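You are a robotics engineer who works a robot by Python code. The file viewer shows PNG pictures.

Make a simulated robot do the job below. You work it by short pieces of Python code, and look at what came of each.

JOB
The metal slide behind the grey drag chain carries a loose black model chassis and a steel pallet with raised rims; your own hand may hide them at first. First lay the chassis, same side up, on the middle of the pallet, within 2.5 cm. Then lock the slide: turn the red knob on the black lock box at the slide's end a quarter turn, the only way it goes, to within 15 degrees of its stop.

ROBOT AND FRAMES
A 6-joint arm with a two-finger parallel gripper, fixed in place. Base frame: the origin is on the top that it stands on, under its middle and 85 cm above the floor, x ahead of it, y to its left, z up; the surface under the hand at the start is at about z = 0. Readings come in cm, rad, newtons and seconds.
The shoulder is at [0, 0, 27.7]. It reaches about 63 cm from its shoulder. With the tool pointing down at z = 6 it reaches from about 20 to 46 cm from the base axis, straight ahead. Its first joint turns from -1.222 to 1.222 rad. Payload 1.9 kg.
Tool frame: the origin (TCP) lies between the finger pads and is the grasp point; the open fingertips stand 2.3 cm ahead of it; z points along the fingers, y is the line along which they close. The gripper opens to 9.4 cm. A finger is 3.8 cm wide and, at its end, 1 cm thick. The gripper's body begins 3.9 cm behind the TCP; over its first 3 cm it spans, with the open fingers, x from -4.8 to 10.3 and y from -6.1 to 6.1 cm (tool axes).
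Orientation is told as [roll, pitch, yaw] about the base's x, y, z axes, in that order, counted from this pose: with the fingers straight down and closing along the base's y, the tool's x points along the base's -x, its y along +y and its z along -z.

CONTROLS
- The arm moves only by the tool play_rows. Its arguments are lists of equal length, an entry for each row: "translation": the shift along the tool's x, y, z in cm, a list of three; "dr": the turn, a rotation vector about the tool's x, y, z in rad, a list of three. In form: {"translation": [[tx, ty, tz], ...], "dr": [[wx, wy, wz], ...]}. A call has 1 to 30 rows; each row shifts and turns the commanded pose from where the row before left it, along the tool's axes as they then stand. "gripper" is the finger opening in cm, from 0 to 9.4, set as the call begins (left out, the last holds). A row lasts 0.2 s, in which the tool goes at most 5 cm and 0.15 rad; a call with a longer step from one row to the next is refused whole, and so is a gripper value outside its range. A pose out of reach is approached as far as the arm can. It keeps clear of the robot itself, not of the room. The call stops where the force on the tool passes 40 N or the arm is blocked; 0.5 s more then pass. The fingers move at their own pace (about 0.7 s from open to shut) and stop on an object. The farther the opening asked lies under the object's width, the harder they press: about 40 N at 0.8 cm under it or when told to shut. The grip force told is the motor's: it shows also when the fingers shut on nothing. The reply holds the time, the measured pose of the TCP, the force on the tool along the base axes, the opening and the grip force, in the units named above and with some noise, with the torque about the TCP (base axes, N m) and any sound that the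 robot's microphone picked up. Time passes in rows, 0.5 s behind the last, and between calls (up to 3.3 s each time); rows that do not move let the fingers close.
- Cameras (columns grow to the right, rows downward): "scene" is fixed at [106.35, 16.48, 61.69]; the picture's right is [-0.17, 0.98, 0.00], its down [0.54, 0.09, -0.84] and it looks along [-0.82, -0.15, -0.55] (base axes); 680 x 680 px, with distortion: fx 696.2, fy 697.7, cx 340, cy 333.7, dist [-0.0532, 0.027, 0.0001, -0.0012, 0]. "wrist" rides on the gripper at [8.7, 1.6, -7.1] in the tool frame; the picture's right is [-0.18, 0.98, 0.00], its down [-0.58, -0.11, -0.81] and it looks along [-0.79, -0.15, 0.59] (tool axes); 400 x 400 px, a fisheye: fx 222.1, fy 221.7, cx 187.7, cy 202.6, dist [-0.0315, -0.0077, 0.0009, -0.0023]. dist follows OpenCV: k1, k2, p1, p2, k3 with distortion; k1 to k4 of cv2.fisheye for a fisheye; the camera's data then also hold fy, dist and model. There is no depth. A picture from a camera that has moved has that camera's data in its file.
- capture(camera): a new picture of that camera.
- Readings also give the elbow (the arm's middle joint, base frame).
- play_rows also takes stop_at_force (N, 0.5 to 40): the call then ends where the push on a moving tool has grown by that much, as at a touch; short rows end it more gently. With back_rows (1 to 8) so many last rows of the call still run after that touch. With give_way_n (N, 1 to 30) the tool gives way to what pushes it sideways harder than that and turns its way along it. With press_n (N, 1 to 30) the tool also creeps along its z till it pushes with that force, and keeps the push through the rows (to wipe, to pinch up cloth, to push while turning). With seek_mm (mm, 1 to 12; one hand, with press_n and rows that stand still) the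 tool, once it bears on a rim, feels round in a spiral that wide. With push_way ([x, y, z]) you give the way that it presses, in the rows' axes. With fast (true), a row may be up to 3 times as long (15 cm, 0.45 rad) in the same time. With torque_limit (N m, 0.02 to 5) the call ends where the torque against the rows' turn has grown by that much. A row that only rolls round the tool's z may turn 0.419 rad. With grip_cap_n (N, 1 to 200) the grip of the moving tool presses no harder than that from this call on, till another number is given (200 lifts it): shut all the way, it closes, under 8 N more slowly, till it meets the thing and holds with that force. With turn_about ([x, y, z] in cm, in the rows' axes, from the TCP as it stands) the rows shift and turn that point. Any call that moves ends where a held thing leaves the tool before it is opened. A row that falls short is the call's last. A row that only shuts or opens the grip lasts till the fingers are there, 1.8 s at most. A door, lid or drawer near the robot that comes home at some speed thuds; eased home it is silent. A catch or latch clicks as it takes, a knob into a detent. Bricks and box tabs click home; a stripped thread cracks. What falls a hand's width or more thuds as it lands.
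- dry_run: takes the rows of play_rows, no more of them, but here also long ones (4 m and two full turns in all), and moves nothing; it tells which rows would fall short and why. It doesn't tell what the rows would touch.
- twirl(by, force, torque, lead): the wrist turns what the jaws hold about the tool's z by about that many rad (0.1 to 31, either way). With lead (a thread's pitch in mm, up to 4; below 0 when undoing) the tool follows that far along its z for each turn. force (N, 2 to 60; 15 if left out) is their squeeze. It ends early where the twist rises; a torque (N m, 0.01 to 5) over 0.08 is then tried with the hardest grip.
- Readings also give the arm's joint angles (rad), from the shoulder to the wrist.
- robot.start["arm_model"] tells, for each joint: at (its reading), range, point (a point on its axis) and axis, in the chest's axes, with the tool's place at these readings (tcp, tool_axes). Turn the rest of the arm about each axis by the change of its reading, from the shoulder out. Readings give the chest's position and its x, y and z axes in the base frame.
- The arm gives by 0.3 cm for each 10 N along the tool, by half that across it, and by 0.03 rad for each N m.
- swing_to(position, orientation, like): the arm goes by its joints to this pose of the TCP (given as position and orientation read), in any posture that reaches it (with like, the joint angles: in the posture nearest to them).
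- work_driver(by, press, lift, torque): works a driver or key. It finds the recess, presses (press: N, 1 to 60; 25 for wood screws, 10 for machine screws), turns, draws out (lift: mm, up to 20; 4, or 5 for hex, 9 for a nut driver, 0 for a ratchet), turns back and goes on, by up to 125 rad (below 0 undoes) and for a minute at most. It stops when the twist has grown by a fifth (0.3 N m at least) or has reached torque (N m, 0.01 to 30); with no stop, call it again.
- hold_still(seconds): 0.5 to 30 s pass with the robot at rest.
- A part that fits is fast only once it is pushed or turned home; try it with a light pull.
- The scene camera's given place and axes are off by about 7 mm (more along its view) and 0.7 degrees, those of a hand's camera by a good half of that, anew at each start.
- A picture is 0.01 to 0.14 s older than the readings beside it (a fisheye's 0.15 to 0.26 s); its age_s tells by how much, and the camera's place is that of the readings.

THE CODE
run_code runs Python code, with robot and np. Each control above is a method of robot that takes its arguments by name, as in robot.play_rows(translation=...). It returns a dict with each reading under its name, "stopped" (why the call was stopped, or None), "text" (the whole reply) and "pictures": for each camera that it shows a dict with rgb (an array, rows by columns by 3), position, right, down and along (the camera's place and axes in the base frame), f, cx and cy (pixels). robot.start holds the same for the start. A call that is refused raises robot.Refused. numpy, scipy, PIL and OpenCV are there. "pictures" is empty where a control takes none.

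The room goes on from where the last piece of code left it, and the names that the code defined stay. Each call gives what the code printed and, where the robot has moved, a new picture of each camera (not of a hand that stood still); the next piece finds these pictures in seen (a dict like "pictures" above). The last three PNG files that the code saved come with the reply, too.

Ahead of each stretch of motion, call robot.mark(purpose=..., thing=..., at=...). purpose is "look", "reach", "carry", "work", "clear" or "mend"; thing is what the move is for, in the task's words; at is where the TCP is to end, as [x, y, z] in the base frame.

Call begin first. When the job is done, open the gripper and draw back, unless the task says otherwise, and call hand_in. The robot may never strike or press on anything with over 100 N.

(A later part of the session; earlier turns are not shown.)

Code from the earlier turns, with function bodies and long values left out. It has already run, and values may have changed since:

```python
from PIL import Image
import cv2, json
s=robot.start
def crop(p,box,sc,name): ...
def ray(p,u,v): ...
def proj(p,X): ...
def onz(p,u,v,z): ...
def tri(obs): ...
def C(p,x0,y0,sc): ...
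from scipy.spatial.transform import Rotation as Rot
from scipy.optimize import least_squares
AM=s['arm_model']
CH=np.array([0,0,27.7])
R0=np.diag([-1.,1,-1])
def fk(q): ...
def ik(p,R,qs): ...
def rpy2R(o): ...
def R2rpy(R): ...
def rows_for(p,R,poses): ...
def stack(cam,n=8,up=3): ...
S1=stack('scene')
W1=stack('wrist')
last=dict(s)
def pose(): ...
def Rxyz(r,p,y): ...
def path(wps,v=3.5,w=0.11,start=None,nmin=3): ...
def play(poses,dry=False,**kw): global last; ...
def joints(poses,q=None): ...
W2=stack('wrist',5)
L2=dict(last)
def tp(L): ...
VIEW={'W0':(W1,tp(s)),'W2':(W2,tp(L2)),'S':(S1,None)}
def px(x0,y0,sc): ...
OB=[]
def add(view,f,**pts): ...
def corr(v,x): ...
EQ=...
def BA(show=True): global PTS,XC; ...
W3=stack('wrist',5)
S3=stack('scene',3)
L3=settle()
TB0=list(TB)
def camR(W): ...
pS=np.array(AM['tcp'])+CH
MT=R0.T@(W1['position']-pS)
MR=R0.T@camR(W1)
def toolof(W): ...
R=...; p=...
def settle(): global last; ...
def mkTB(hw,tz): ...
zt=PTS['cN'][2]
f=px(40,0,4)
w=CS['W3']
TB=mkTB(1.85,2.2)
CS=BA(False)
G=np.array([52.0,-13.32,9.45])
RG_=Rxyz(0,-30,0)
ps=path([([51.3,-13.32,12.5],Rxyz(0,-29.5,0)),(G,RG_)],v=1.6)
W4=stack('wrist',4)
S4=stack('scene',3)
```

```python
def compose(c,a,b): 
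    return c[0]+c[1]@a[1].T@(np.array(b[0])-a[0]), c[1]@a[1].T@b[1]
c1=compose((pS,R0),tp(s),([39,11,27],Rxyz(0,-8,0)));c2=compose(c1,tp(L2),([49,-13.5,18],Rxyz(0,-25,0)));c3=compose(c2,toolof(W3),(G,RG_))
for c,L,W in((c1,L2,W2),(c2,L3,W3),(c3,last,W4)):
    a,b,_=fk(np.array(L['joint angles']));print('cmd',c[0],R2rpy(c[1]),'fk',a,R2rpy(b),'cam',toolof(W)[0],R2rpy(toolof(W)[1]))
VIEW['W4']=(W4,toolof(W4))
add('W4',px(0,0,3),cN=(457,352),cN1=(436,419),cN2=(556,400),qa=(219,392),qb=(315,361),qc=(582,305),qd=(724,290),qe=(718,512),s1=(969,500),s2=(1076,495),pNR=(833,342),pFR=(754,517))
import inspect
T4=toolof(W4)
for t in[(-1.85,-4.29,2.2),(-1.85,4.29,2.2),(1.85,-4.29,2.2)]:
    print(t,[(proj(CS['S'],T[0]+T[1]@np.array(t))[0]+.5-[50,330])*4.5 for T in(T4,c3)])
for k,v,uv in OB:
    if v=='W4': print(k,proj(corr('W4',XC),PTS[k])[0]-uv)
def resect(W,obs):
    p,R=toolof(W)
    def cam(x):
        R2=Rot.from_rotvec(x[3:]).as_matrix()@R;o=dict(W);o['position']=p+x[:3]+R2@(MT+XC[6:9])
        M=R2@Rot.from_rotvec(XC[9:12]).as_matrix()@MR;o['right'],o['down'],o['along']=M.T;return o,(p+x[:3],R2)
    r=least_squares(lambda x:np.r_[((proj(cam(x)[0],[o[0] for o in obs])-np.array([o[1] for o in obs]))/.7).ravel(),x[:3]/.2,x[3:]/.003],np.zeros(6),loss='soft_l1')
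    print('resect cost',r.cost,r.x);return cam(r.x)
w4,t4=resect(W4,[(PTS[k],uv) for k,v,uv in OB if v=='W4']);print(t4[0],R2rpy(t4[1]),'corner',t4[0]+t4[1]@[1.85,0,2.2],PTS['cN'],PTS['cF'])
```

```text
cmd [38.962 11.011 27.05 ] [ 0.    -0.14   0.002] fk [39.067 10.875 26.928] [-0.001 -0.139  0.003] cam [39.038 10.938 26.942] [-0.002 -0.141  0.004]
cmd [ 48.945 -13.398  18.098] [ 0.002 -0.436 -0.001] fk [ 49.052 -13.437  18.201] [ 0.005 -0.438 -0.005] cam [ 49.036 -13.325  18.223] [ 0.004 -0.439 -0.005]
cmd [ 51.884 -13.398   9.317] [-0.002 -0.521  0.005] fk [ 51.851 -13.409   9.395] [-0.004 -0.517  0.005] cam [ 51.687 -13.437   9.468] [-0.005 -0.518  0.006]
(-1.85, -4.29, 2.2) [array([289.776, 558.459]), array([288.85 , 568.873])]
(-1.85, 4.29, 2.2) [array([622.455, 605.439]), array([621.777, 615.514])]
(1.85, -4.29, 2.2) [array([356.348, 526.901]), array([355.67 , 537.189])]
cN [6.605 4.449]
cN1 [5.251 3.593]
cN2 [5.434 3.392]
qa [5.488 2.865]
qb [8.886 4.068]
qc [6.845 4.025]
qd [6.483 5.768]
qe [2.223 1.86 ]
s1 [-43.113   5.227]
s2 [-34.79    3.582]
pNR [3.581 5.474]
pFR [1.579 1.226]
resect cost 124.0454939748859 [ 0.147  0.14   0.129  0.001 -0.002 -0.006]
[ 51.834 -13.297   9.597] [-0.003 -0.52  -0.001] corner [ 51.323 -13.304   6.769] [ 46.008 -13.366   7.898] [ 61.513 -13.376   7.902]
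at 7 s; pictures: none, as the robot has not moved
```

```python
OB[:]=[({'s1':'s2','s2':'s3'}.get(k,k) if v=='W4' else k,v,uv) for k,v,uv in OB]
cmd=c3
def pose(): return cmd
def meas(r=None):
    r=r or last;a,b,_=fk(np.array(r['joint angles']));p,R=tp(r)
    return (a+p)/2,Rot.from_matrix([b,R]).mean().as_matrix()
def play(poses,dry=False,**kw):
    global last,cmd
    T,D=rows_for(*pose(),poses)
    if dry: return robot.dry_run(translation=T,dr=D)['text']
    r=robot.play_rows(translation=T,dr=D,**kw);last=r
    print('\n'.join(l for l in r['text'].split('\n') if not l.startswith(('chest','elbow'))))
    cmd=meas() if r['stopped'] else (np.array(poses[-1][0],float),poses[-1][1])
    print('cmd',cmd[0],R2rpy(cmd[1]),'meas',meas()[0],R2rpy(meas()[1]));return r
robot.mark(purpose='reach',thing='black model chassis',at=(cmd[0]+[0,0,-.08]).tolist())
g=(cmd[0]+[0,0,-.08],cmd[1])
play([g]*3,gripper=6.1)
GR=cmd;Lg=last
assert 6.4<last['finger_gap']<7.4
robot.mark(purpose='carry',thing='black model chassis',at=[50.1,10,13.9])
ps=path([(cmd[0]+[0,0,3],cmd[1]),(cmd[0]+[-.1,.6,6.5],cmd[1])],v=1.6)
play(ps)
W5=stack('wrist',3);crop(W5,(0,0,400,300),3,'a.png')
```

```text
clock: 8.0
position: [51.92, -13.53, 9.37]
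orientation: [-0.001, -0.517, 0.003]
wrist_force: [-1.1, 1.0, 3.2]
mean force: [-1.36, 1.17, 3.1]
moment: [0.04, 0.07, 0.05]
finger_gap: 7.11
grasp_force: 40.0
joint angles: [0.298, 1.447, 0.0, 0.469, -0.009, 0.86, -0.653]
joints allow a turn about the tool's z of: [3.665, -2.269]
cmd [ 51.884 -13.398   9.237] [-0.002 -0.521  0.005] meas [ 51.952 -13.485   9.381] [-0.002 -0.517  0.005]
clock: 9.6
position: [51.75, -12.93, 15.58]
orientation: [-0.001, -0.522, 0.003]
wrist_force: [-0.7, 0.2, -1.6]
moment: [-0.01, 0.04, -0.01]
finger_gap: 7.11
grasp_force: 40.0
joint angles: [0.288, 1.248, 0.0, 0.611, -0.042, 0.922, -0.641]
joints allow a turn about the tool's z of: [3.665, -2.269]
cmd [ 51.784 -12.798  15.737] [-0.002 -0.521  0.005] meas [ 51.743 -12.889  15.615] [-0.001 -0.521  0.003]
at 10 s; pictures: scene, wrist, a.png
```

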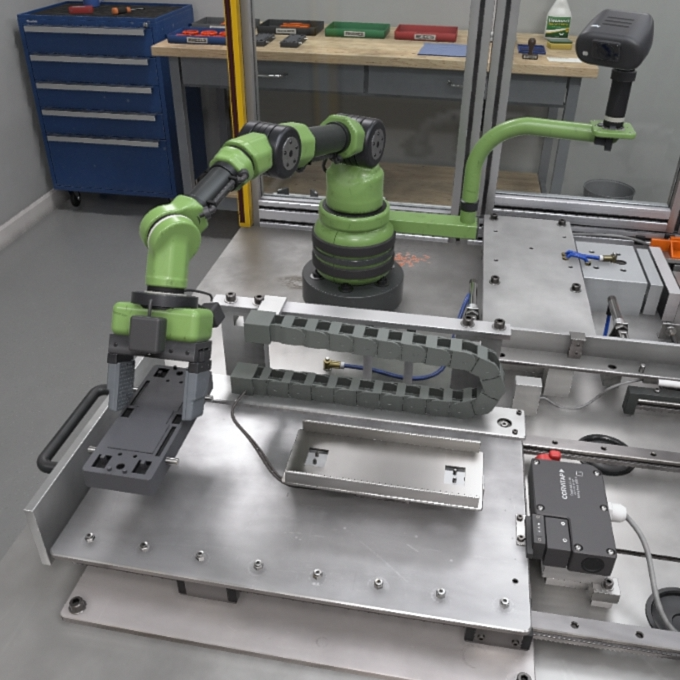

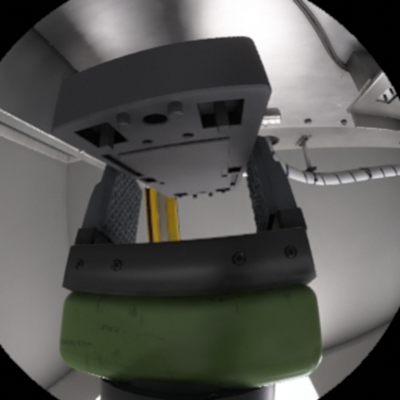

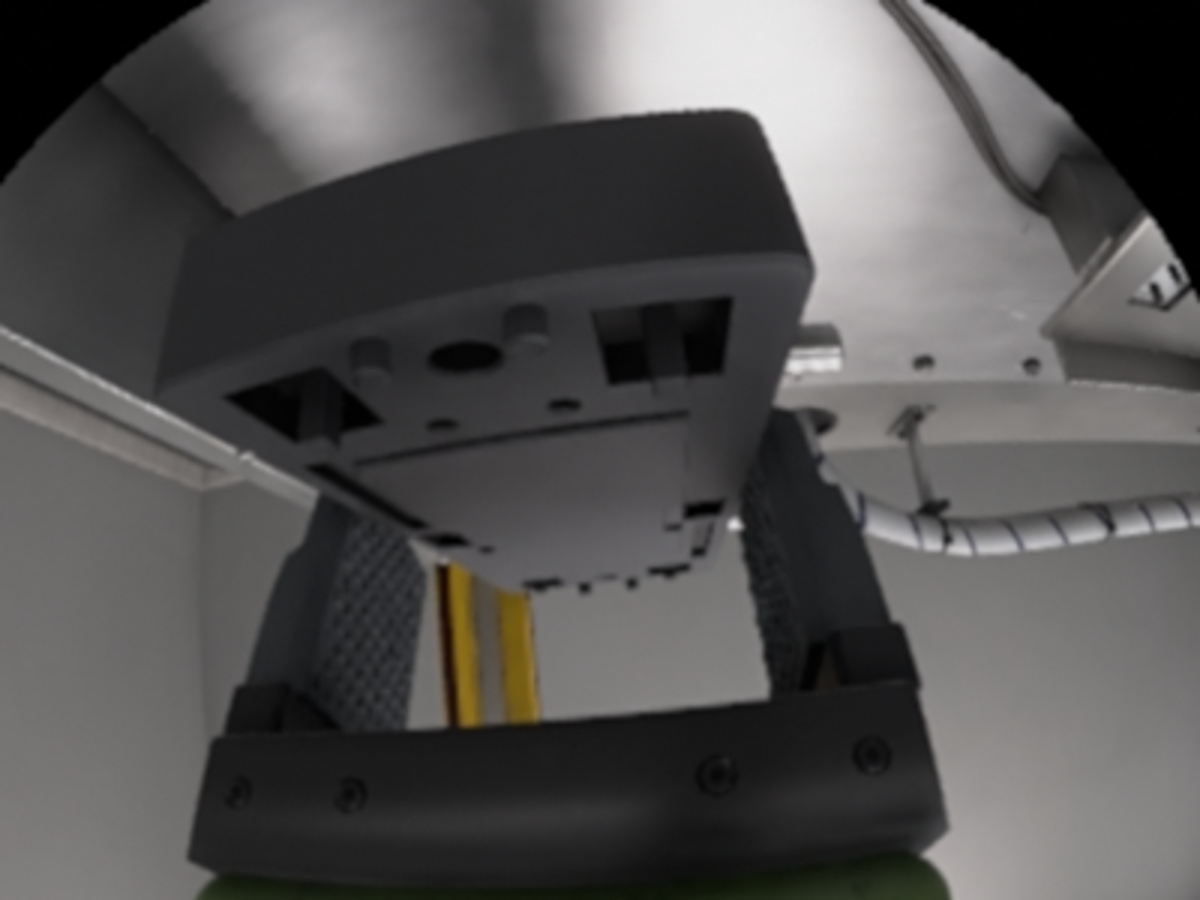

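```python
f=px(0,0,3)
ob=[(PTS[k],f(*q)) for k,q in dict(cN=(465,356),cN1=(442,424),cN2=(564,405),qa=(225,397),qb=(322,366),qc=(591,310),qd=(735,296),qe=(723,514)).items()]
w5,t5=resect(W4,ob)
CC=(PTS['cN']+PTS['cF'])/2-[0,0,1.08]
cR=t5[1].T;cT=t5[1].T@(CC-t5[0]);print('chassis in tool',cT,cR,t5[0]-CC,R2rpy(t5[1]))
cT[1]=0;pi_=R2rpy(t5[1])[1];Rg=rpy2R([0,pi_,0]);cR=Rg.T
def boxpts(lo,hi,st=.7):
    ax=[np.linspace(a,b,max(2,int((b-a)/st)+2)) for a,b in zip(lo,hi)]
    g=np.stack(np.meshgrid(*ax,indexing='ij'),-1).reshape(-1,3)
    return g[(np.isclose(g,lo)|np.isclose(g,hi)).any(1)]
def handparts(gap):
    h=gap/2;P={}
    for sg,n in((1,'f+'),(-1,'f-')):
        P[n]=np.r_[boxpts((-1.9,h,0),(1.9,h+1,2.3),.3),boxpts((-1.9,h,-6.2),(1.9,h+1.4,0),.4)]*[1,sg,1]
    P['rail']=boxpts((-3.2,-5.2,-6.9),(3.2,5.2,-3.9));P['body']=boxpts((-3.5,-5.6,-10.5),(3.5,5.6,-6.2));P['box']=boxpts((-4.8,-1.9,-8.5),(-3,1.9,-3.9))
    P['cam']=boxpts((7,-.5,-10.5),(11.3,3.9,-5.3));P['wrist']=boxpts((-3.6,-3.6,-20),(3.6,3.6,-10.5))
    return P
OBS={'slide':((35,-19.7,4.5),(66.5,27.3,5.72)),'strip':((35,-19.7,5),(40.9,27.6,6.2)),'wall':((35,-20.8,4),(66.7,-19.7,11.9)),'chain':((35.5,-7.1,6),(38.9,24.5,17.1)),'bar':((29,-13.5,0),(32.3,24.9,15.9)),
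'palfloor':((47,1.5,5.7),(55.5,22.2,9.02)),'rimN':((47,1.95,9),(47.2,21.8,10.43)),'rimF':((55.27,1.95,9),(55.47,21.8,10.43)),'lock':((45.6,27.7,0),(58.4,35.5,7.6)),'rail':((36.2,-15,0),(38.5,65,3.1)),'table':((-10,-25,-5),(70,90,0))}
def sd(X,b):
    lo,hi=np.array(b[0]),np.array(b[1]);d=np.maximum(lo-X,X-hi)
    return (np.linalg.norm(np.maximum(d,0),axis=1)+np.minimum(d.max(1),0)).min()
def clear(p,R,parts,k=3):
    o=[(round(float(sd(X@R.T+p,b)),2),n,m) for n,X in parts.items() for m,b in OBS.items()]
    return sorted(o)[:k]
parts=handparts(7.11);parts['ch']=boxpts((-8.92,-3.57,-1.08),(8.92,3.57,1.08),.3)@cR.T+cT
parts['pins']=np.r_[boxpts((-5.4,-4.85,-.07),(-4.9,4.85,.47),.15),boxpts((4.9,-4.85,-.07),(5.4,4.85,.47),.15)]@cR.T+cT
def hold(c,yaw,rho):
    R=Rot.from_euler('zy',[yaw,-rho],degrees=True).as_matrix()@Rg;return np.array(c)-R@cT,R
def place(rho,bx,bz,y=11.85):
    r=np.radians(rho);return hold([47.2+bx+3.57*np.cos(r)-1.08*np.sin(r),y,9.02+bz+3.57*np.sin(r)+1.08*np.cos(r)],90,rho)
for rho in(15.5,16,16.5,17,18):
    p,R=place(rho,.6,.7);print(rho,p,p-16.7*R[:,2],np.linalg.norm(p-16.7*R[:,2]-CH),clear(p,R,parts,5),play([hold([53,-2,15],45,6),(p,R)],dry=True))
```

```text
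resect cost 4.785130871833055 [ 0.146  0.077  0.037  0.    -0.    -0.002]
chassis in tool [-0.343 -0.005  3.287] [[-0.868 -0.004 -0.496]
 [-0.002  1.    -0.004]
 [ 0.496 -0.002 -0.868]] [-1.928  0.011  2.685] [-0.004 -0.519  0.004]
15.5 [50.234  9.923 14.302] [46.358  1.644 28.278] 46.39087807197861 [(-0.04, 'f+', 'rimN'), (0.12, 'pins', 'rimN'), (0.39, 'ch', 'rimN'), (0.7, 'ch', 'palfloor'), (1.29, 'f+', 'palfloor')] every row is in reach
16 [50.194  9.923 14.323] [46.196  1.644 28.265] 46.228935995610414 [(-0.05, 'f+', 'rimN'), (0.11, 'pins', 'rimN'), (0.38, 'ch', 'rimN'), (0.7, 'ch', 'palfloor'), (1.28, 'f+', 'palfloor')] every row is in reach
16.5 [50.154  9.923 14.344] [46.034  1.644 28.25 ] 46.06710256530194 [(-0.06, 'f+', 'rimN'), (0.11, 'pins', 'rimN'), (0.38, 'ch', 'rimN'), (0.7, 'ch', 'palfloor'), (1.27, 'f+', 'palfloor')] every row is in reach
17 [50.113  9.923 14.364] [45.873  1.644 28.234] 45.905391319488174 [(-0.06, 'f+', 'rimN'), (0.1, 'pins', 'rimN'), (0.37, 'ch', 'rimN'), (0.7, 'ch', 'palfloor'), (1.26, 'f+', 'palfloor')] every row is in reach
18 [50.032  9.923 14.404] [45.55   1.644 28.197] 45.582390224152796 [(-0.07, 'f+', 'rimN'), (0.09, 'pins', 'rimN'), (0.35, 'ch', 'rimN'), (0.7, 'ch', 'palfloor'), (1.24, 'f+', 'palfloor')] every row is in reach
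at 10 s; pictures: scene, wrist
```

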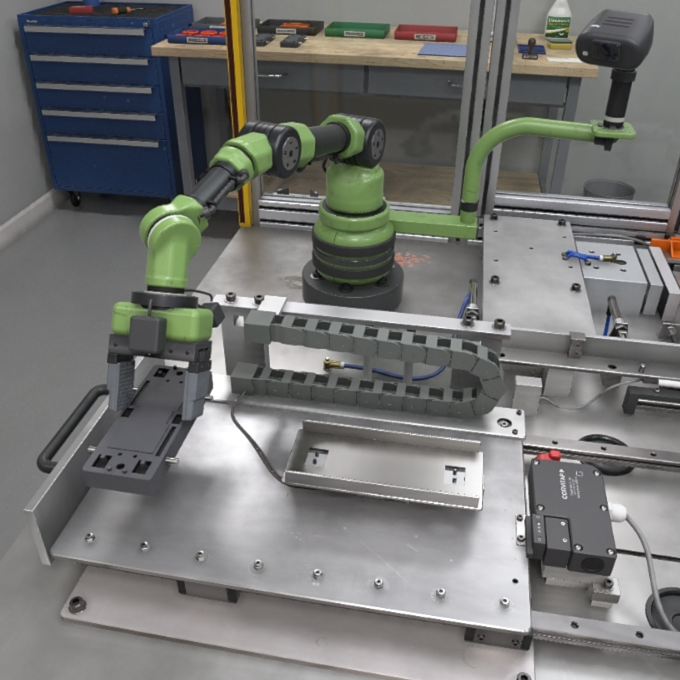

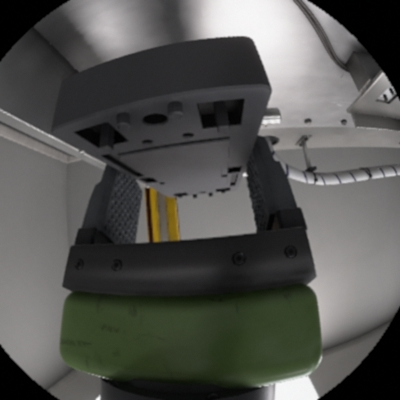

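```python
ps=path([hold([54,-8,14.5],25,3),hold([53,1,15],60,11.5),hold([51.3,9.3,14.6],85,16.8),place(17,.6,2.3)],v=2.5,w=.11)
print(len(ps),play(ps,dry=True));joints(ps)
mn=[clear(p,R,parts,1)[0] for p,R in ps];print(mn)
assert min(mn)[0]>.8 and 'every row' in play(ps,dry=True)
robot.mark(purpose='carry',thing='black model chassis',at=place(17,.6,.8)[0].tolist())
play(ps);L6=last
W6=stack('wrist',4);S6=stack('scene',4)
crop(W6,(0,0,400,300),3,'a.png');crop(S6,(260,330,520,540),4.5,'b.png')
```

```text
16 every row is in reach
[ 51.859 -12.374  15.962] [ 0.287  1.246  0.     0.603 -0.014  0.939 -0.714] 0.0 wrist r 45.4
[ 51.982 -11.461  16.392] [ 0.286  1.244  0.     0.592  0.041  0.972 -0.86 ] 0.0 wrist r 45.45
[ 52.066 -10.463  16.757] [ 0.282  1.246  0.     0.572  0.086  1.016 -1.   ] 0.0 wrist r 45.53
[52.109 -9.384 17.015] [ 0.277  1.255  0.     0.546  0.12   1.068 -1.133] 0.0 wrist r 45.63
[52.109 -8.227 17.142] [ 0.268  1.255  0.     0.546  0.158  1.094 -1.259] 0.0 wrist r 45.63
[52.06  -6.98  17.236] [ 0.256  1.243  0.     0.574  0.203  1.095 -1.382] 0.0 wrist r 45.52
[51.972 -5.644 17.315] [ 0.241  1.235  0.     0.596  0.24   1.103 -1.503] 0.0 wrist r 45.43
[51.854 -4.22  17.377] [ 0.224  1.229  0.     0.612  0.27   1.118 -1.618] 0.0 wrist r 45.36
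[51.714 -2.71  17.419] [ 0.204  1.228  0.     0.618  0.292  1.139 -1.727] 0.0 wrist r 45.33
[51.562 -1.115 17.438] [ 0.181  1.231  0.     0.614  0.305  1.167 -1.83 ] 0.0 wrist r 45.35
[51.373  0.596 17.431] [ 0.151  1.234  0.     0.606  0.301  1.193 -1.918] 0.0 wrist r 45.39
[51.088  2.487 17.389] [ 0.116  1.233  0.     0.609  0.294  1.209 -1.998] 0.0 wrist r 45.37
[50.763  4.507 17.308] [ 0.077  1.235  0.     0.605  0.283  1.226 -2.071] 0.0 wrist r 45.39
[50.458  6.603 17.181] [ 0.035  1.248  0.     0.577  0.261  1.255 -2.136] 0.0 wrist r 45.51
[50.219  8.777 16.611] [-0.011  1.289  0.     0.506  0.222  1.297 -2.168] 0.0 wrist r 45.78
[50.113  9.923 15.964] [-0.036  1.327  0.     0.447  0.199  1.324 -2.174] 0.0 wrist r 45.95
[(2.11, 'cam', 'chain'), (2.56, 'cam', 'chain'), (2.9, 'cam', 'chain'), (3.15, 'cam', 'chain'), (3.3, 'cam', 'chain'), (3.36, 'cam', 'chain'), (3.37, 'cam', 'chain'), (3.39, 'cam', 'chain'), (3.45, 'cam', 'chain'), (3.61, 'cam', 'chain'), (2.99, 'ch', 'rimN'), (2.49, 'ch', 'rimN'), (2.17, 'ch', 'rimN'), (1.99, 'ch', 'rimN'), (1.53, 'ch', 'rimN'), (1.07, 'ch', 'rimN')]
clock: 13.5
position: [50.11, 9.94, 15.99]
orientation: [-0.339, -0.496, 1.737]
wrist_force: [0.5, 0.8, -1.9]
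moment: [-0.04, -0.01, -0.01]
finger_gap: 7.11
grasp_force: 39.8
joint angles: [-0.037, 1.318, 0.0, 0.468, 0.208, 1.312, -2.176]
joints allow a turn about the tool's z of: [5.061, -0.698]
cmd [50.113  9.923 15.964] [-0.338 -0.494  1.736] meas [50.074  9.976 15.987] [-0.338 -0.496  1.736]
at 14 s; pictures: scene, wrist, a.png, b.png
```

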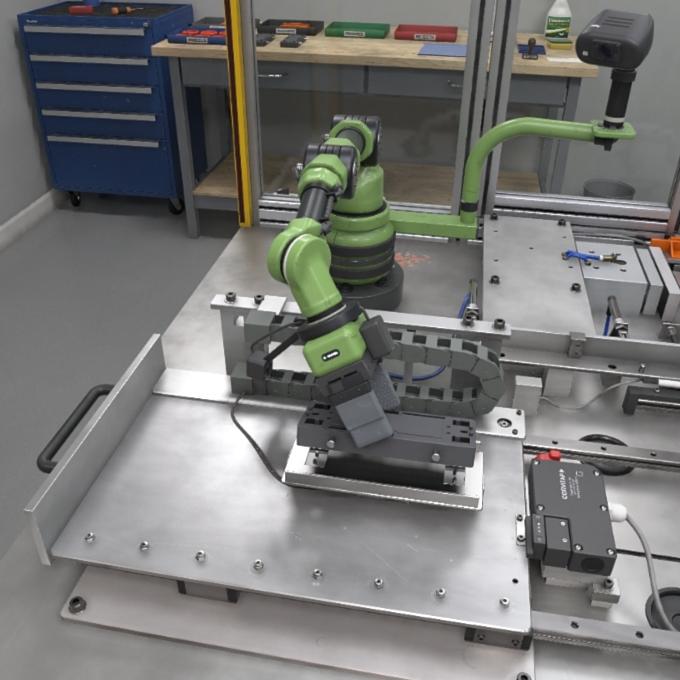

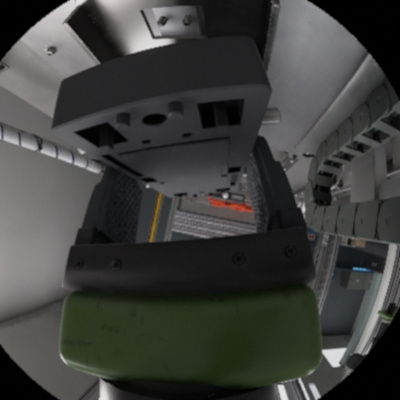

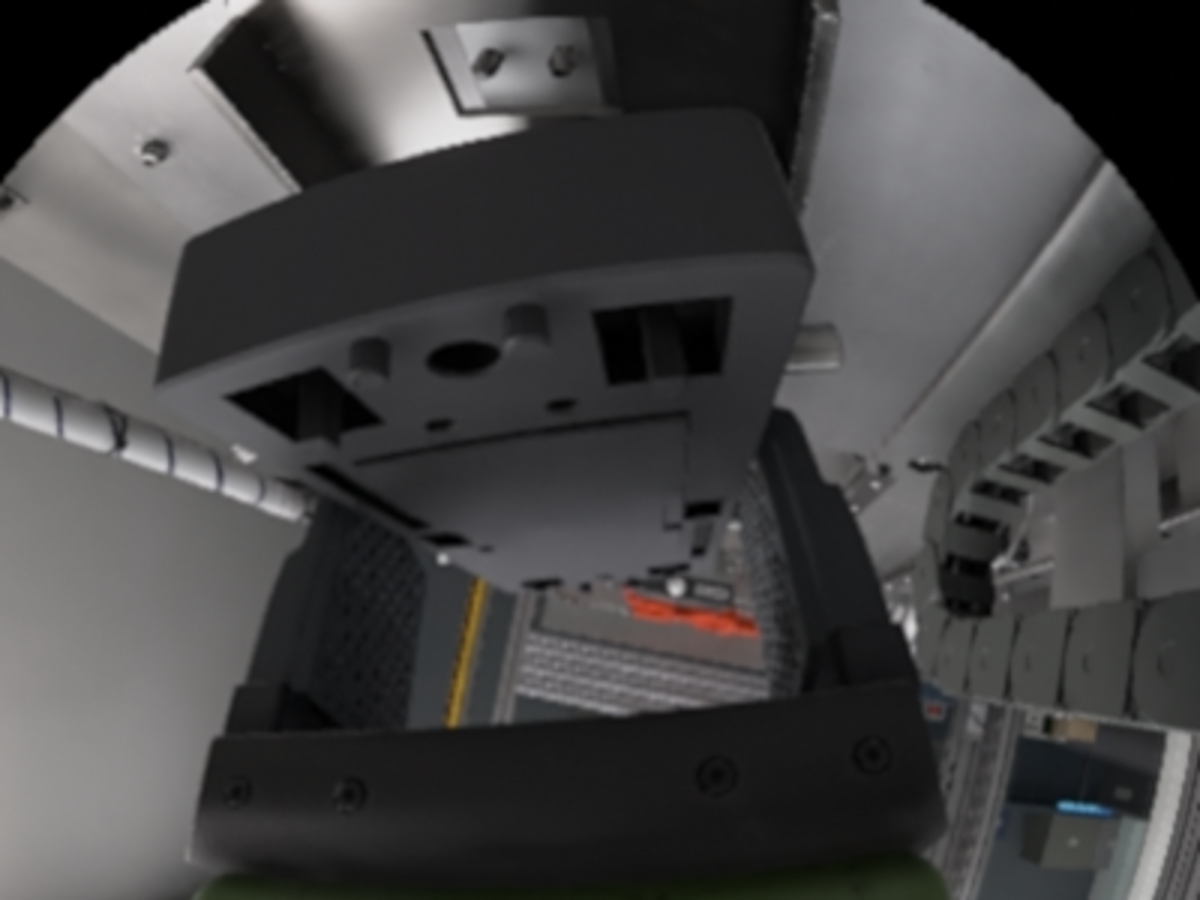

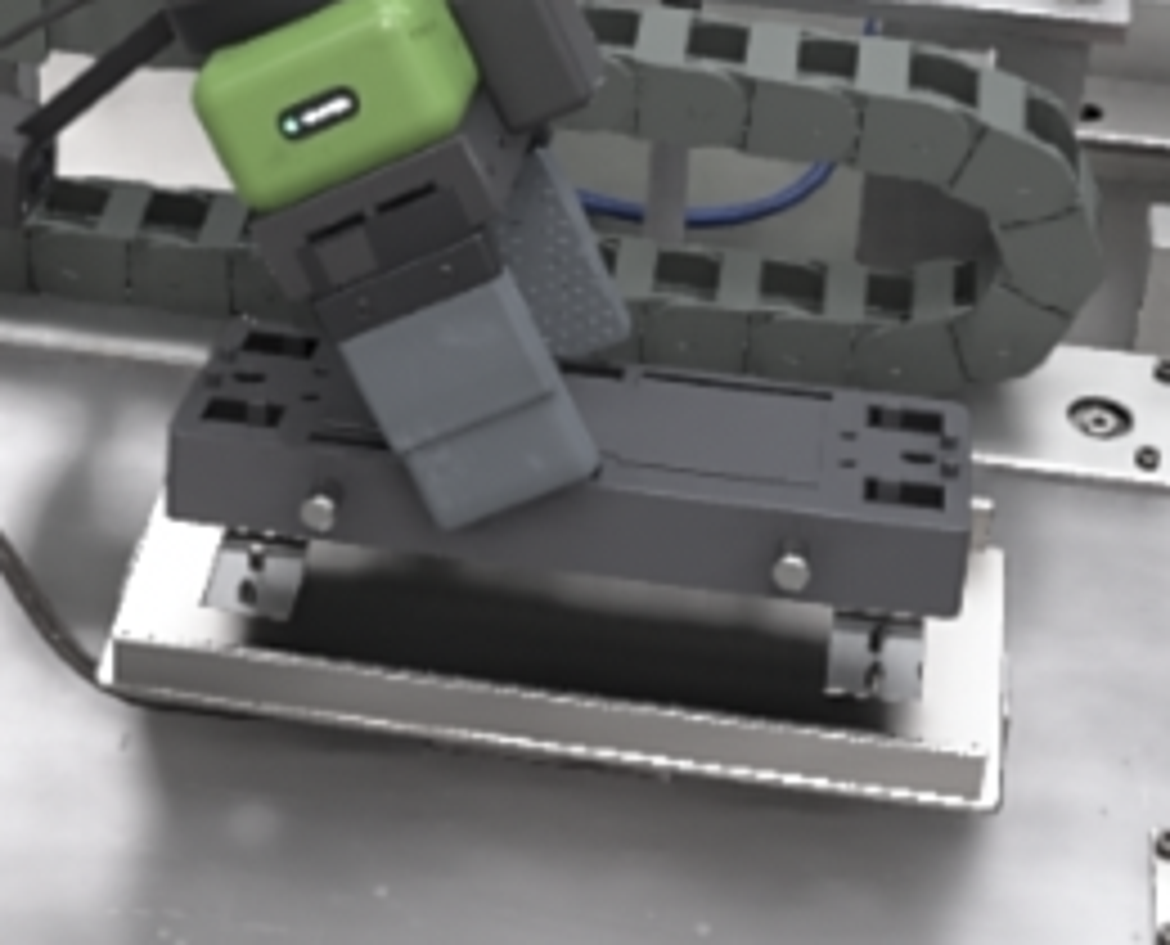

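```python
f=px(0,0,3)
o6=dict(nrL=(826,12),frL=(196,68),sqL3=(418,30),sqL4=(459,116),sqL1=(603,15),sqL2=(622,110),s3=(153,152))
w6,t6=resect(W6,[(PTS[k],f(*q)) for k,q in o6.items()]);print(t6[0],R2rpy(t6[1]))
for k,q in o6.items(): print(k,proj(w6,PTS[k])[0]-f(*q))
print('near rim',[onz(w6,*f(*q),10.43) for q in[(816,14),(837,14),(791,180),(808,190)]],'far rim',[onz(w6,*f(*q),10.43) for q in[(203,68),(190,72),(303,188),(293,193)]])
for nm,T in(('resect',t6),('cmd',cmd)):
    print(nm,[T[0]+T[1]@(cT+cR@np.array(c)) for c in[(-8.9,3.57,-1.08),(8.9,3.57,-1.08),(-8.9,-3.57,-1.08),(8.9,-3.57,-1.08)]])
    print([(proj(CS['S'],T[0]+T[1]@(cT+cR@np.array(c)))[0]+.5-[260,330])*4.5 for c in[(-7.75,0,1.08),(7.75,0,1.08),(-5.15,-4.85,.2),(5.15,-4.85,.2)]])
print('seen (250,377) (918,458) (317,514) (790,573)')
```

```text
resect cost 7.759832504725763 [ 0.05  -0.062  0.105  0.001  0.001 -0.001]
[50.031  9.925 16.135] [-0.339 -0.5    1.735]
nrL [-0.192 -0.246]
frL [-0.44  -1.165]
sqL3 [ 0.853 -0.658]
sqL4 [-1.061  0.164]
sqL1 [2.054 0.736]
sqL2 [-0.695  1.504]
s3 [0.091 0.123]
near rim [array([47.188,  2.085, 10.43 ]), array([46.964,  2.014, 10.43 ]), array([47.199,  5.22 , 10.43 ]), array([46.935,  5.369, 10.43 ])] far rim [array([55.272,  2.118, 10.43 ]), array([55.538,  2.094, 10.43 ]), array([55.264,  5.638, 10.43 ]), array([55.552,  5.74 , 10.43 ])]
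resect [array([47.705,  2.983, 11.453]), array([47.731, 20.783, 11.555]), array([54.534,  2.961, 13.536]), array([54.56 , 20.761, 13.637])]
[array([246.321, 373.252]), array([915.105, 451.547]), array([315.619, 507.47 ]), array([787.956, 565.451])]
cmd [array([47.8 ,  2.95, 11.32]), array([47.8 , 20.75, 11.32]), array([54.628,  2.95 , 13.408]), array([54.628, 20.75 , 13.408])]
[array([245.114, 380.236]), array([913.465, 461.06 ]), array([314.831, 515.253]), array([786.89 , 574.945])]
seen (250,377) (918,458) (317,514) (790,573)
at 14 s; pictures: none, as the robot has not moved
```

```python
p,R=cmd
dz=np.cumsum([.3,.4,.35,.2]+[.08]*11)
robot.mark(purpose='carry',thing='black model chassis',at=(p-[0,0,1.65]).tolist())
r=play([(p-[0,0,d],R) for d in dz],stop_at_force=3)
W7=stack('wrist',3);S7=stack('scene',3)
crop(W7,(0,0,400,300),3,'a.png');crop(S7,(260,330,520,540),4.5,'b.png')
```

```text
clock: 15.9
position: [50.1, 9.8, 14.45]
orientation: [-0.337, -0.496, 1.737]
wrist_force: [-0.2, -0.3, -1.0]
moment: [-0.05, 0.04, 0.02]
finger_gap: 7.11
grasp_force: 40.2
joint angles: [-0.035, 1.347, 0.0, 0.475, 0.23, 1.276, -2.187]
joints allow a turn about the tool's z of: [5.061, -0.698]
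stopped in row 10: the force on the tool changed by as much as was asked; the commanded pose now lies on the row's line, as far along as the tool got
cmd [50.083  9.856 14.478] [-0.337 -0.496  1.736] meas [50.083  9.856 14.478] [-0.337 -0.496  1.736]
at 16 s; pictures: scene, wrist, a.png, b.png
```

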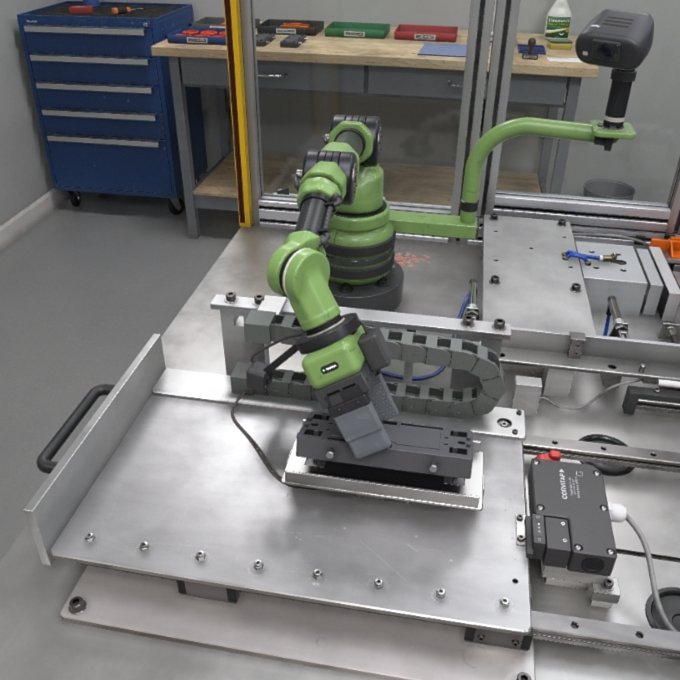

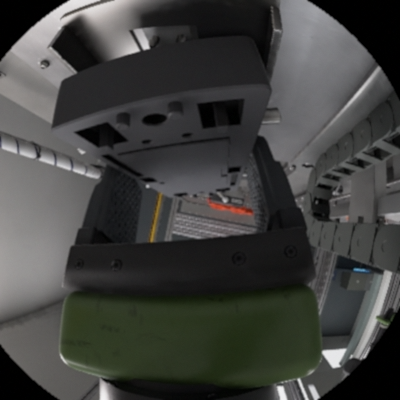

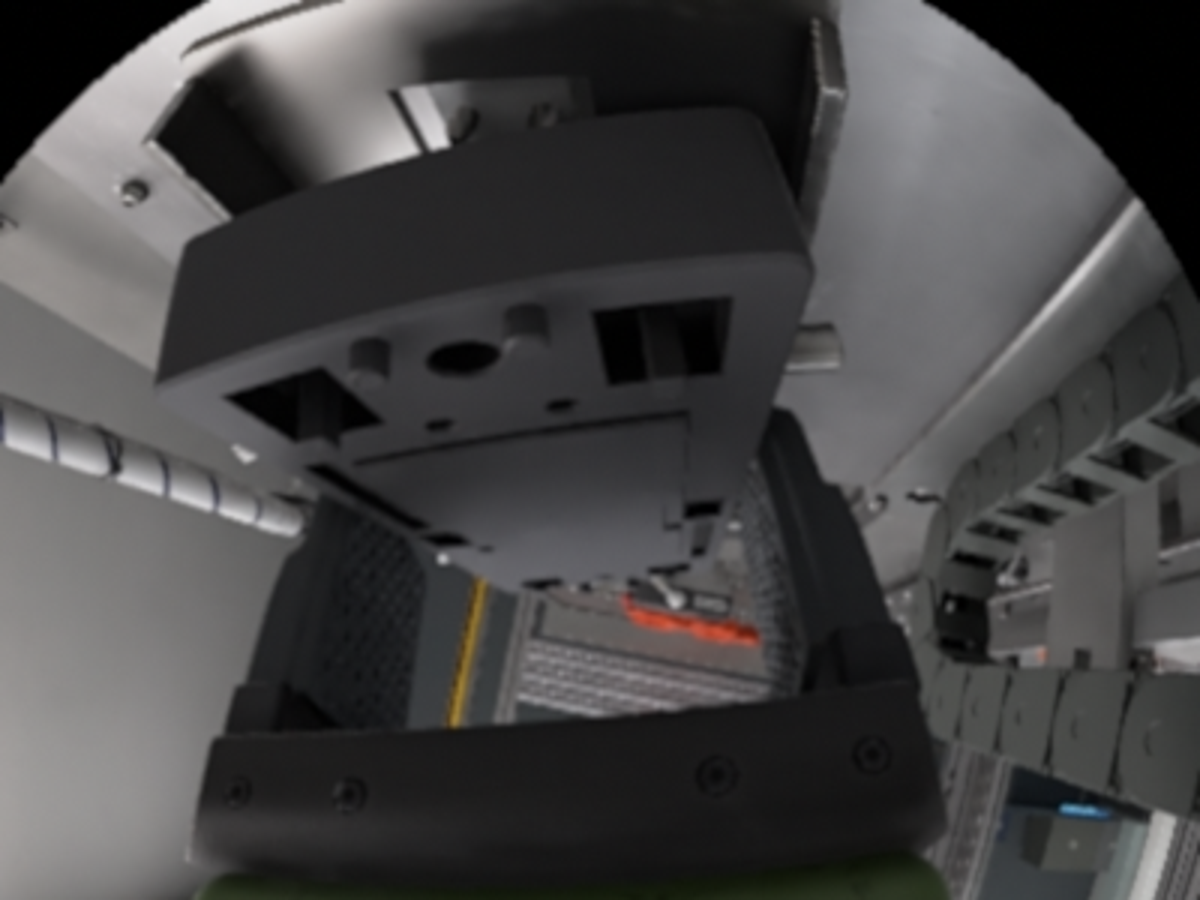

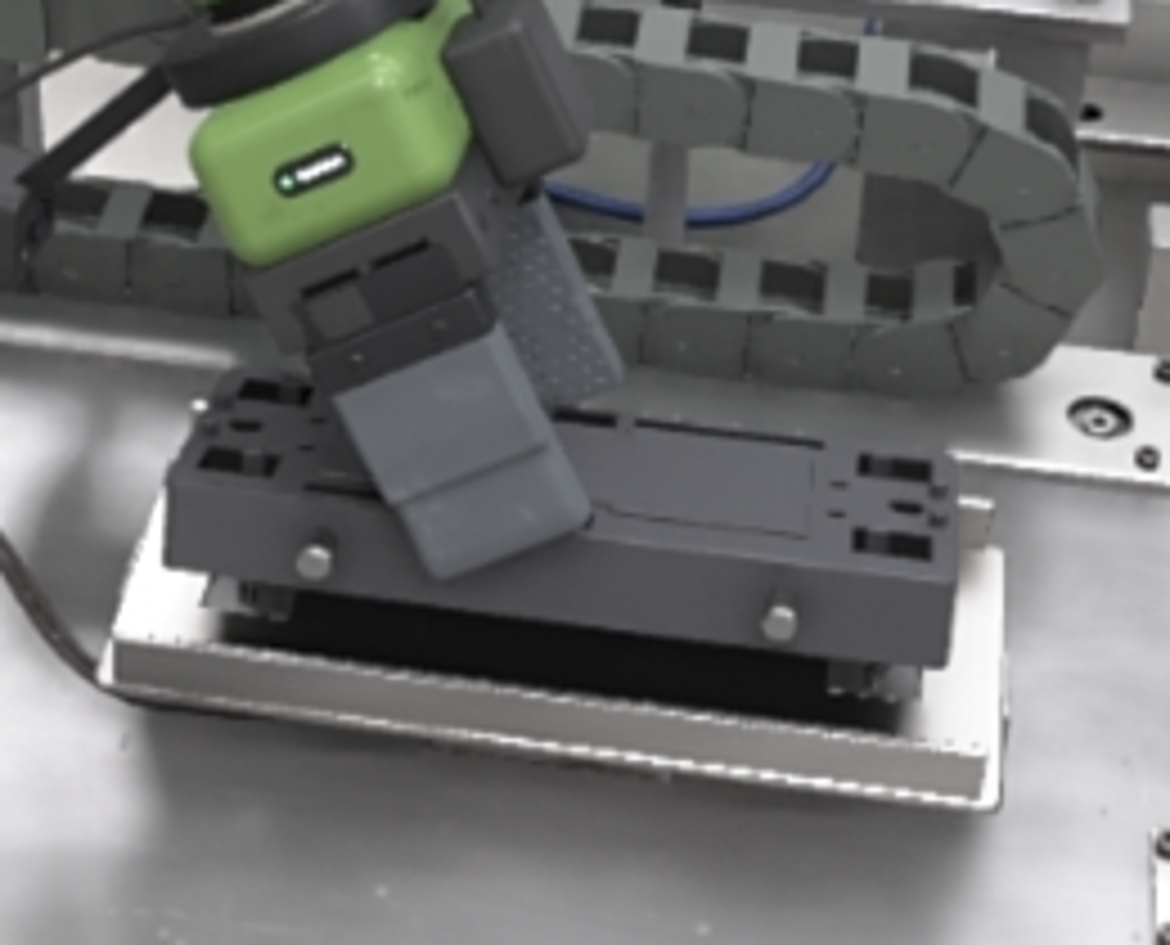

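```python
cmd=(np.array([50.113,9.923,14.46]),R)
robot.mark(purpose='clear',thing='black model chassis',at=cmd[0].tolist())
r=play([cmd]*2,gripper=8.3)
W8=stack('wrist',3);S8=stack('scene',3)
crop(W8,(0,0,400,300),3,'a.png');crop(S8,(260,330,520,540),4.5,'b.png')
```

```text
clock: 16.7
position: [50.1, 9.81, 14.46]
orientation: [-0.339, -0.496, 1.737]
wrist_force: [0.6, -0.5, -0.2]
mean force: [0.3, 0.49, -0.59]
moment: [-0.01, 0.02, -0.07]
finger_gap: 8.32
grasp_force: 0.1
joint angles: [-0.035, 1.346, 0.0, 0.475, 0.23, 1.276, -2.187]
joints allow a turn about the tool's z of: [5.061, -0.698]
cmd [50.113  9.923 14.46 ] [-0.338 -0.494  1.736] meas [50.09   9.861 14.509] [-0.339 -0.496  1.736]
at 17 s; pictures: scene, wrist, a.png, b.png
```

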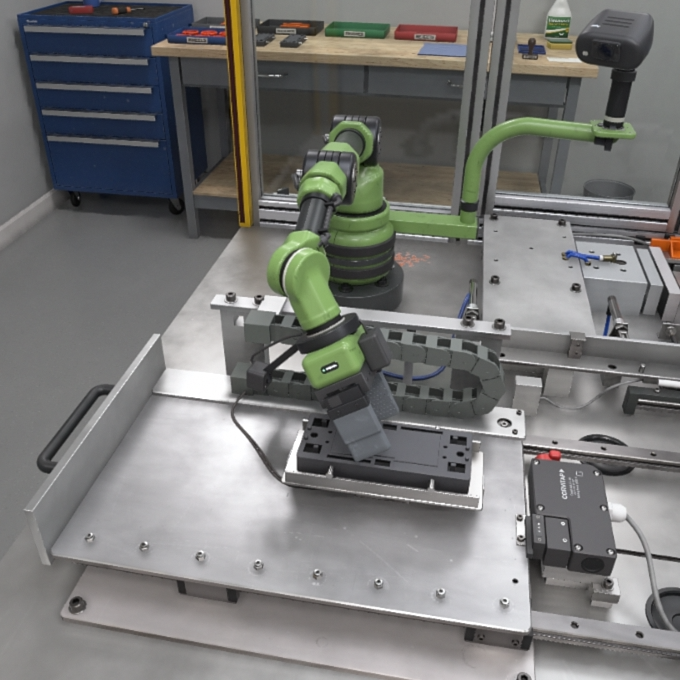

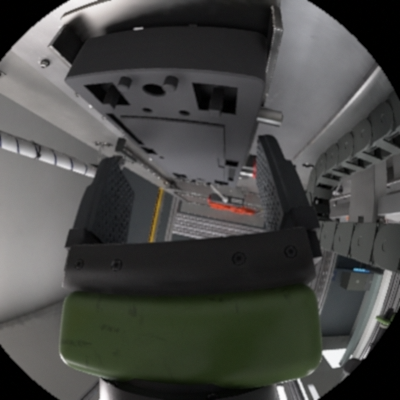

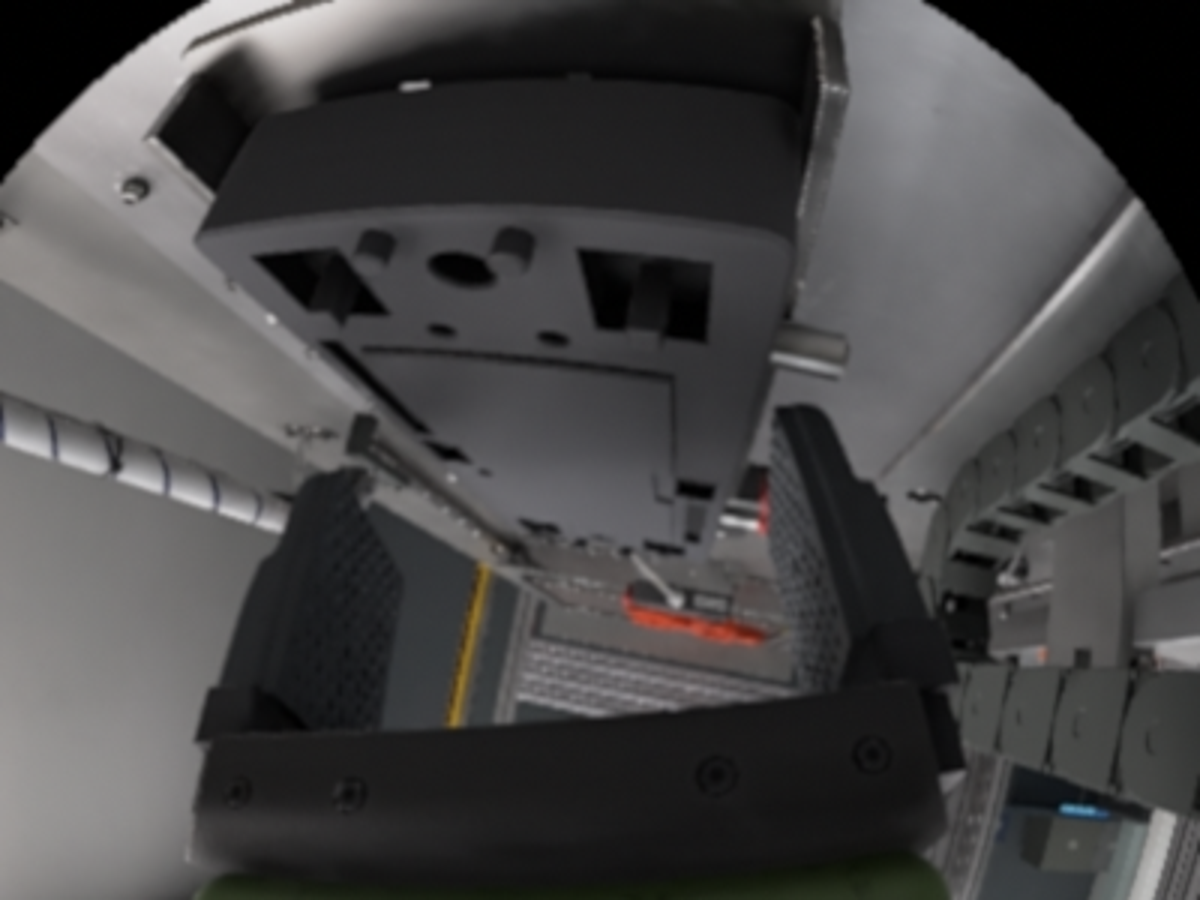

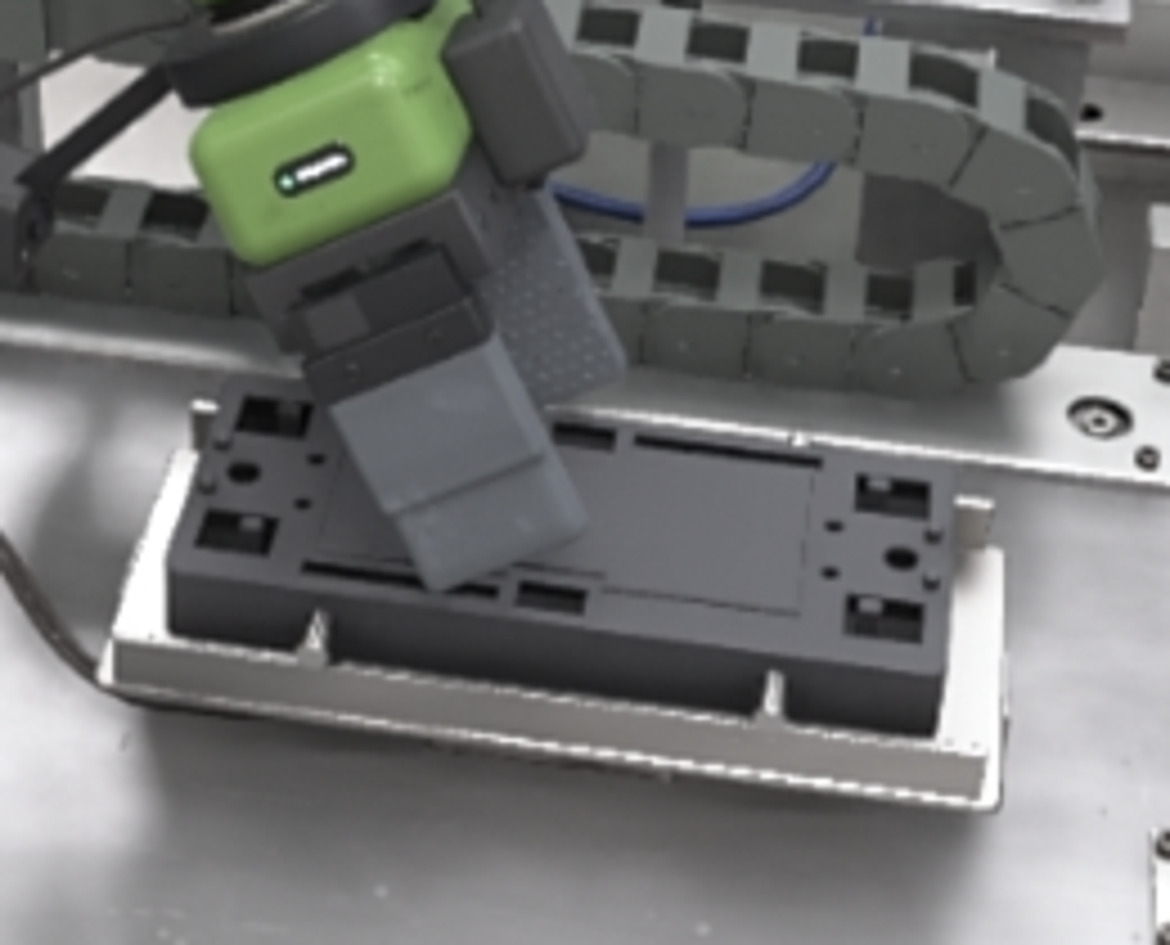

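```python
f=px(0,0,3);g=px(260,330,4.5)
w8,t8=resect(W8,[(PTS[k],f(*q)) for k,q in dict(nrL=(833,90),frL=(149,138),s3=(133,190)).items()])
for a,b in(((462,268),(243,471)),((597,543),(901,558)),((442,330),(302,503)),((553,338),(316,458))): print(tri([(w8,*f(*a)),(CS['S'],*g(*b))]))
def redness(p):
    a=p['rgb'].astype(float);return (a[...,0]-(a[...,1]+a[...,2])/2)/(a.sum(-1)/3+10)
h=px(515,430,12);Sc=CS['S']
print('box near edge',[onz(Sc,*h(*q),7.55) for q in[(205,345),(540,375),(800,408)]])
print('wing top',tri([(Sc,*h(480,275)),(CS['W2'],*px(280,15,8)(375,575))]))
print('wing bottom',tri([(CS['W0'],*px(170,110,8)(452,403)),(CS['W2'],*px(280,15,8)(295,450))]))
print('slide end',[onz(Sc,*px(490,420,5)(*q),5.72) for q in[(166,150),(178,470),(205,950)]],[onz(Sc,*px(490,420,5)(*q),6.2) for q in[(175,10),(174,85)]])
print('block',[onz(CS['W2'],*px(280,15,8)(*q),0) for q in[(345,398),(425,405)]])
ims=[]
for p,b in((W1,(205,150,245,190)),(W2,(300,62,340,102)),(S1,(528,435,568,475))):
    ims.append(np.array(Image.fromarray(p['rgb']).crop(b).resize((480,480),Image.BICUBIC)))
Image.fromarray(np.hstack(ims)).save('a.png')
```

```text
resect cost 1.1630147364558714 [ 0.001 -0.221  0.039  0.    -0.001  0.   ]
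(array([50.86,  4.06, 11.85]), [0.02, 0.02])
(array([51.12, 19.6 , 12.  ]), [0.03, 0.03])
(array([51.68,  5.66, 11.85]), [0.0, 0.0])
(array([50.08,  5.68, 11.85]), [0.02, 0.02])
box near edge [array([45.556, 27.889,  7.55 ]), array([45.41 , 30.977,  7.55 ]), array([45.431, 33.349,  7.55 ])]
wing top (array([44.7 , 30.39,  8.06]), [0.01, 0.01])
wing bottom (array([44.39, 30.74,  3.92]), [0.02, 0.02])
slide end [array([42.169, 27.312,  5.72 ]), array([52.272, 27.189,  5.72 ]), array([64.125, 27.231,  5.72 ])] [array([37.537, 27.634,  6.2  ]), array([40.361, 27.496,  6.2  ])]
block [array([44.899, 34.26 ,  0.   ]), array([44.773, 36.517,  0.   ])]
at 17 s; pictures: a.png
```

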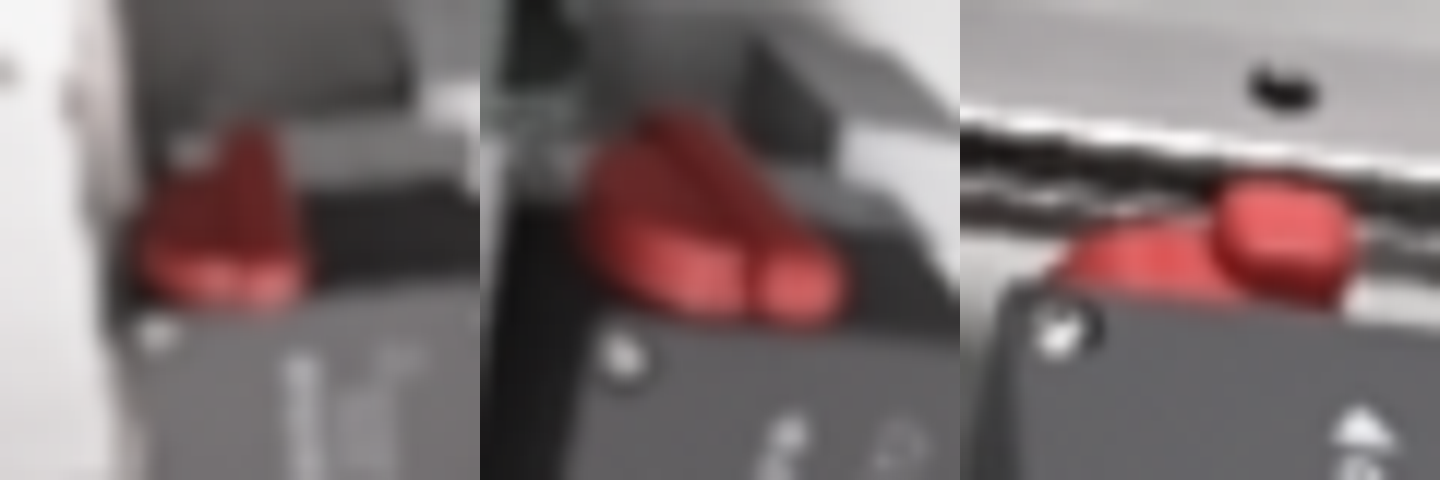

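```python
g=px(260,330,4.5)
ch=np.array([(lambda o,d:o+d*(38.85-o[0])/d[0])(*ray(Sc,*g(*q))) for q in[(862,108),(985,128),(1078,205),(1073,325),(968,388),(850,385)]]);print(ch)
ch2=np.array([(lambda o,d:o+d*(35.6-o[0])/d[0])(*ray(Sc,*g(*q))) for q in[(1030,75),(1080,140),(1100,265)]]);print(ch2,(lambda o,d:o+d*(38.85-o[0])/d[0])(*ray(Sc,*g(1100,265))))
sdp=px(180,260,2.4);wbp=px(0,60,4.5)
print('sensor',tri([(Sc,*sdp(805,300)),(CS['W0'],*wbp(900,207))]),tri([(Sc,*sdp(868,283)),(CS['W0'],*wbp(977,152))]))
print('bar end',tri([(Sc,*sdp(793,180)),(CS['W0'],*wbp(862,437))]),tri([(Sc,*sdp(792,155)),(CS['W0'],*wbp(848,375))]))
print('conv',tri([(Sc,*sdp(775,229)),(CS['W0'],*wbp(820,96))]))
def overlay(p,sets,box,sc,name):
    im=np.array(Image.fromarray(p['rgb']).crop(box).resize((int((box[2]-box[0])*sc),int((box[3]-box[1])*sc)),Image.BICUBIC))
    for X,col in sets:
        uv=((proj(p,X)+.5-box[:2])*sc).round().astype(np.int32);cv2.polylines(im,[uv],False,col,1,cv2.LINE_AA)
    Image.fromarray(im).save(name);return im
def wire(lo,hi):
    b=np.array([lo,hi]);seq=['000','100','110','010','000','001','101','100','101','111','110','111','011','010','011','001']
    P=np.array([[b[int(s_[i]),i] for i in range(3)] for s_ in seq]);return np.concatenate([np.linspace(P[i],P[i+1],6) for i in range(15)])
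HB={'rail':((-2.4,-5.2,-6.0),(2.4,5.2,-3.9)),'body':((-2.7,-5.3,-9.8),(2.7,5.3,-6.0)),'box':((-4.8,-1.8,-8.3),(-2.4,1.8,-4.2)),'cam':((7.6,-.3,-10.3),(11.8,3.8,-5.8)),'flange':((-3.7,-3.7,-11.3),(3.7,3.7,-9.8))}
for S,T,bx,nm in((S8,t8,(230,270,430,480),'a.png'),(S3,toolof(W3),(80,220,260,400),'b.png')):
    o=dict(Sc);o['rgb']=S['rgb'];overlay(o,[(wire(*b)@T[1].T+T[0],(255,255,0)) for b in HB.values()],bx,5,nm)
```

```text
[[38.85  17.767 15.943]
 [38.85  20.915 15.732]
 [38.85  23.536 13.657]
 [38.85  23.919  9.779]
 [38.85  21.449  7.256]
 [38.85  18.31   6.885]]
[[35.6   22.099 15.352]
 [35.6   23.654 13.461]
 [35.6   24.729  9.431]] [38.85  24.345 11.83 ]
sensor (array([28.73, 26.91,  5.2 ]), [0.03, 0.03]) (array([26.61, 30.36,  5.32]), [0.1, 0.1])
bar end (array([32.1 , 24.73, 15.09]), [0.02, 0.02]) (array([29.41, 24.76, 14.94]), [0.03, 0.03])
conv (array([22.99, 25.05,  5.91]), [0.17, 0.17])
at 17 s; pictures: a.png, b.png
```

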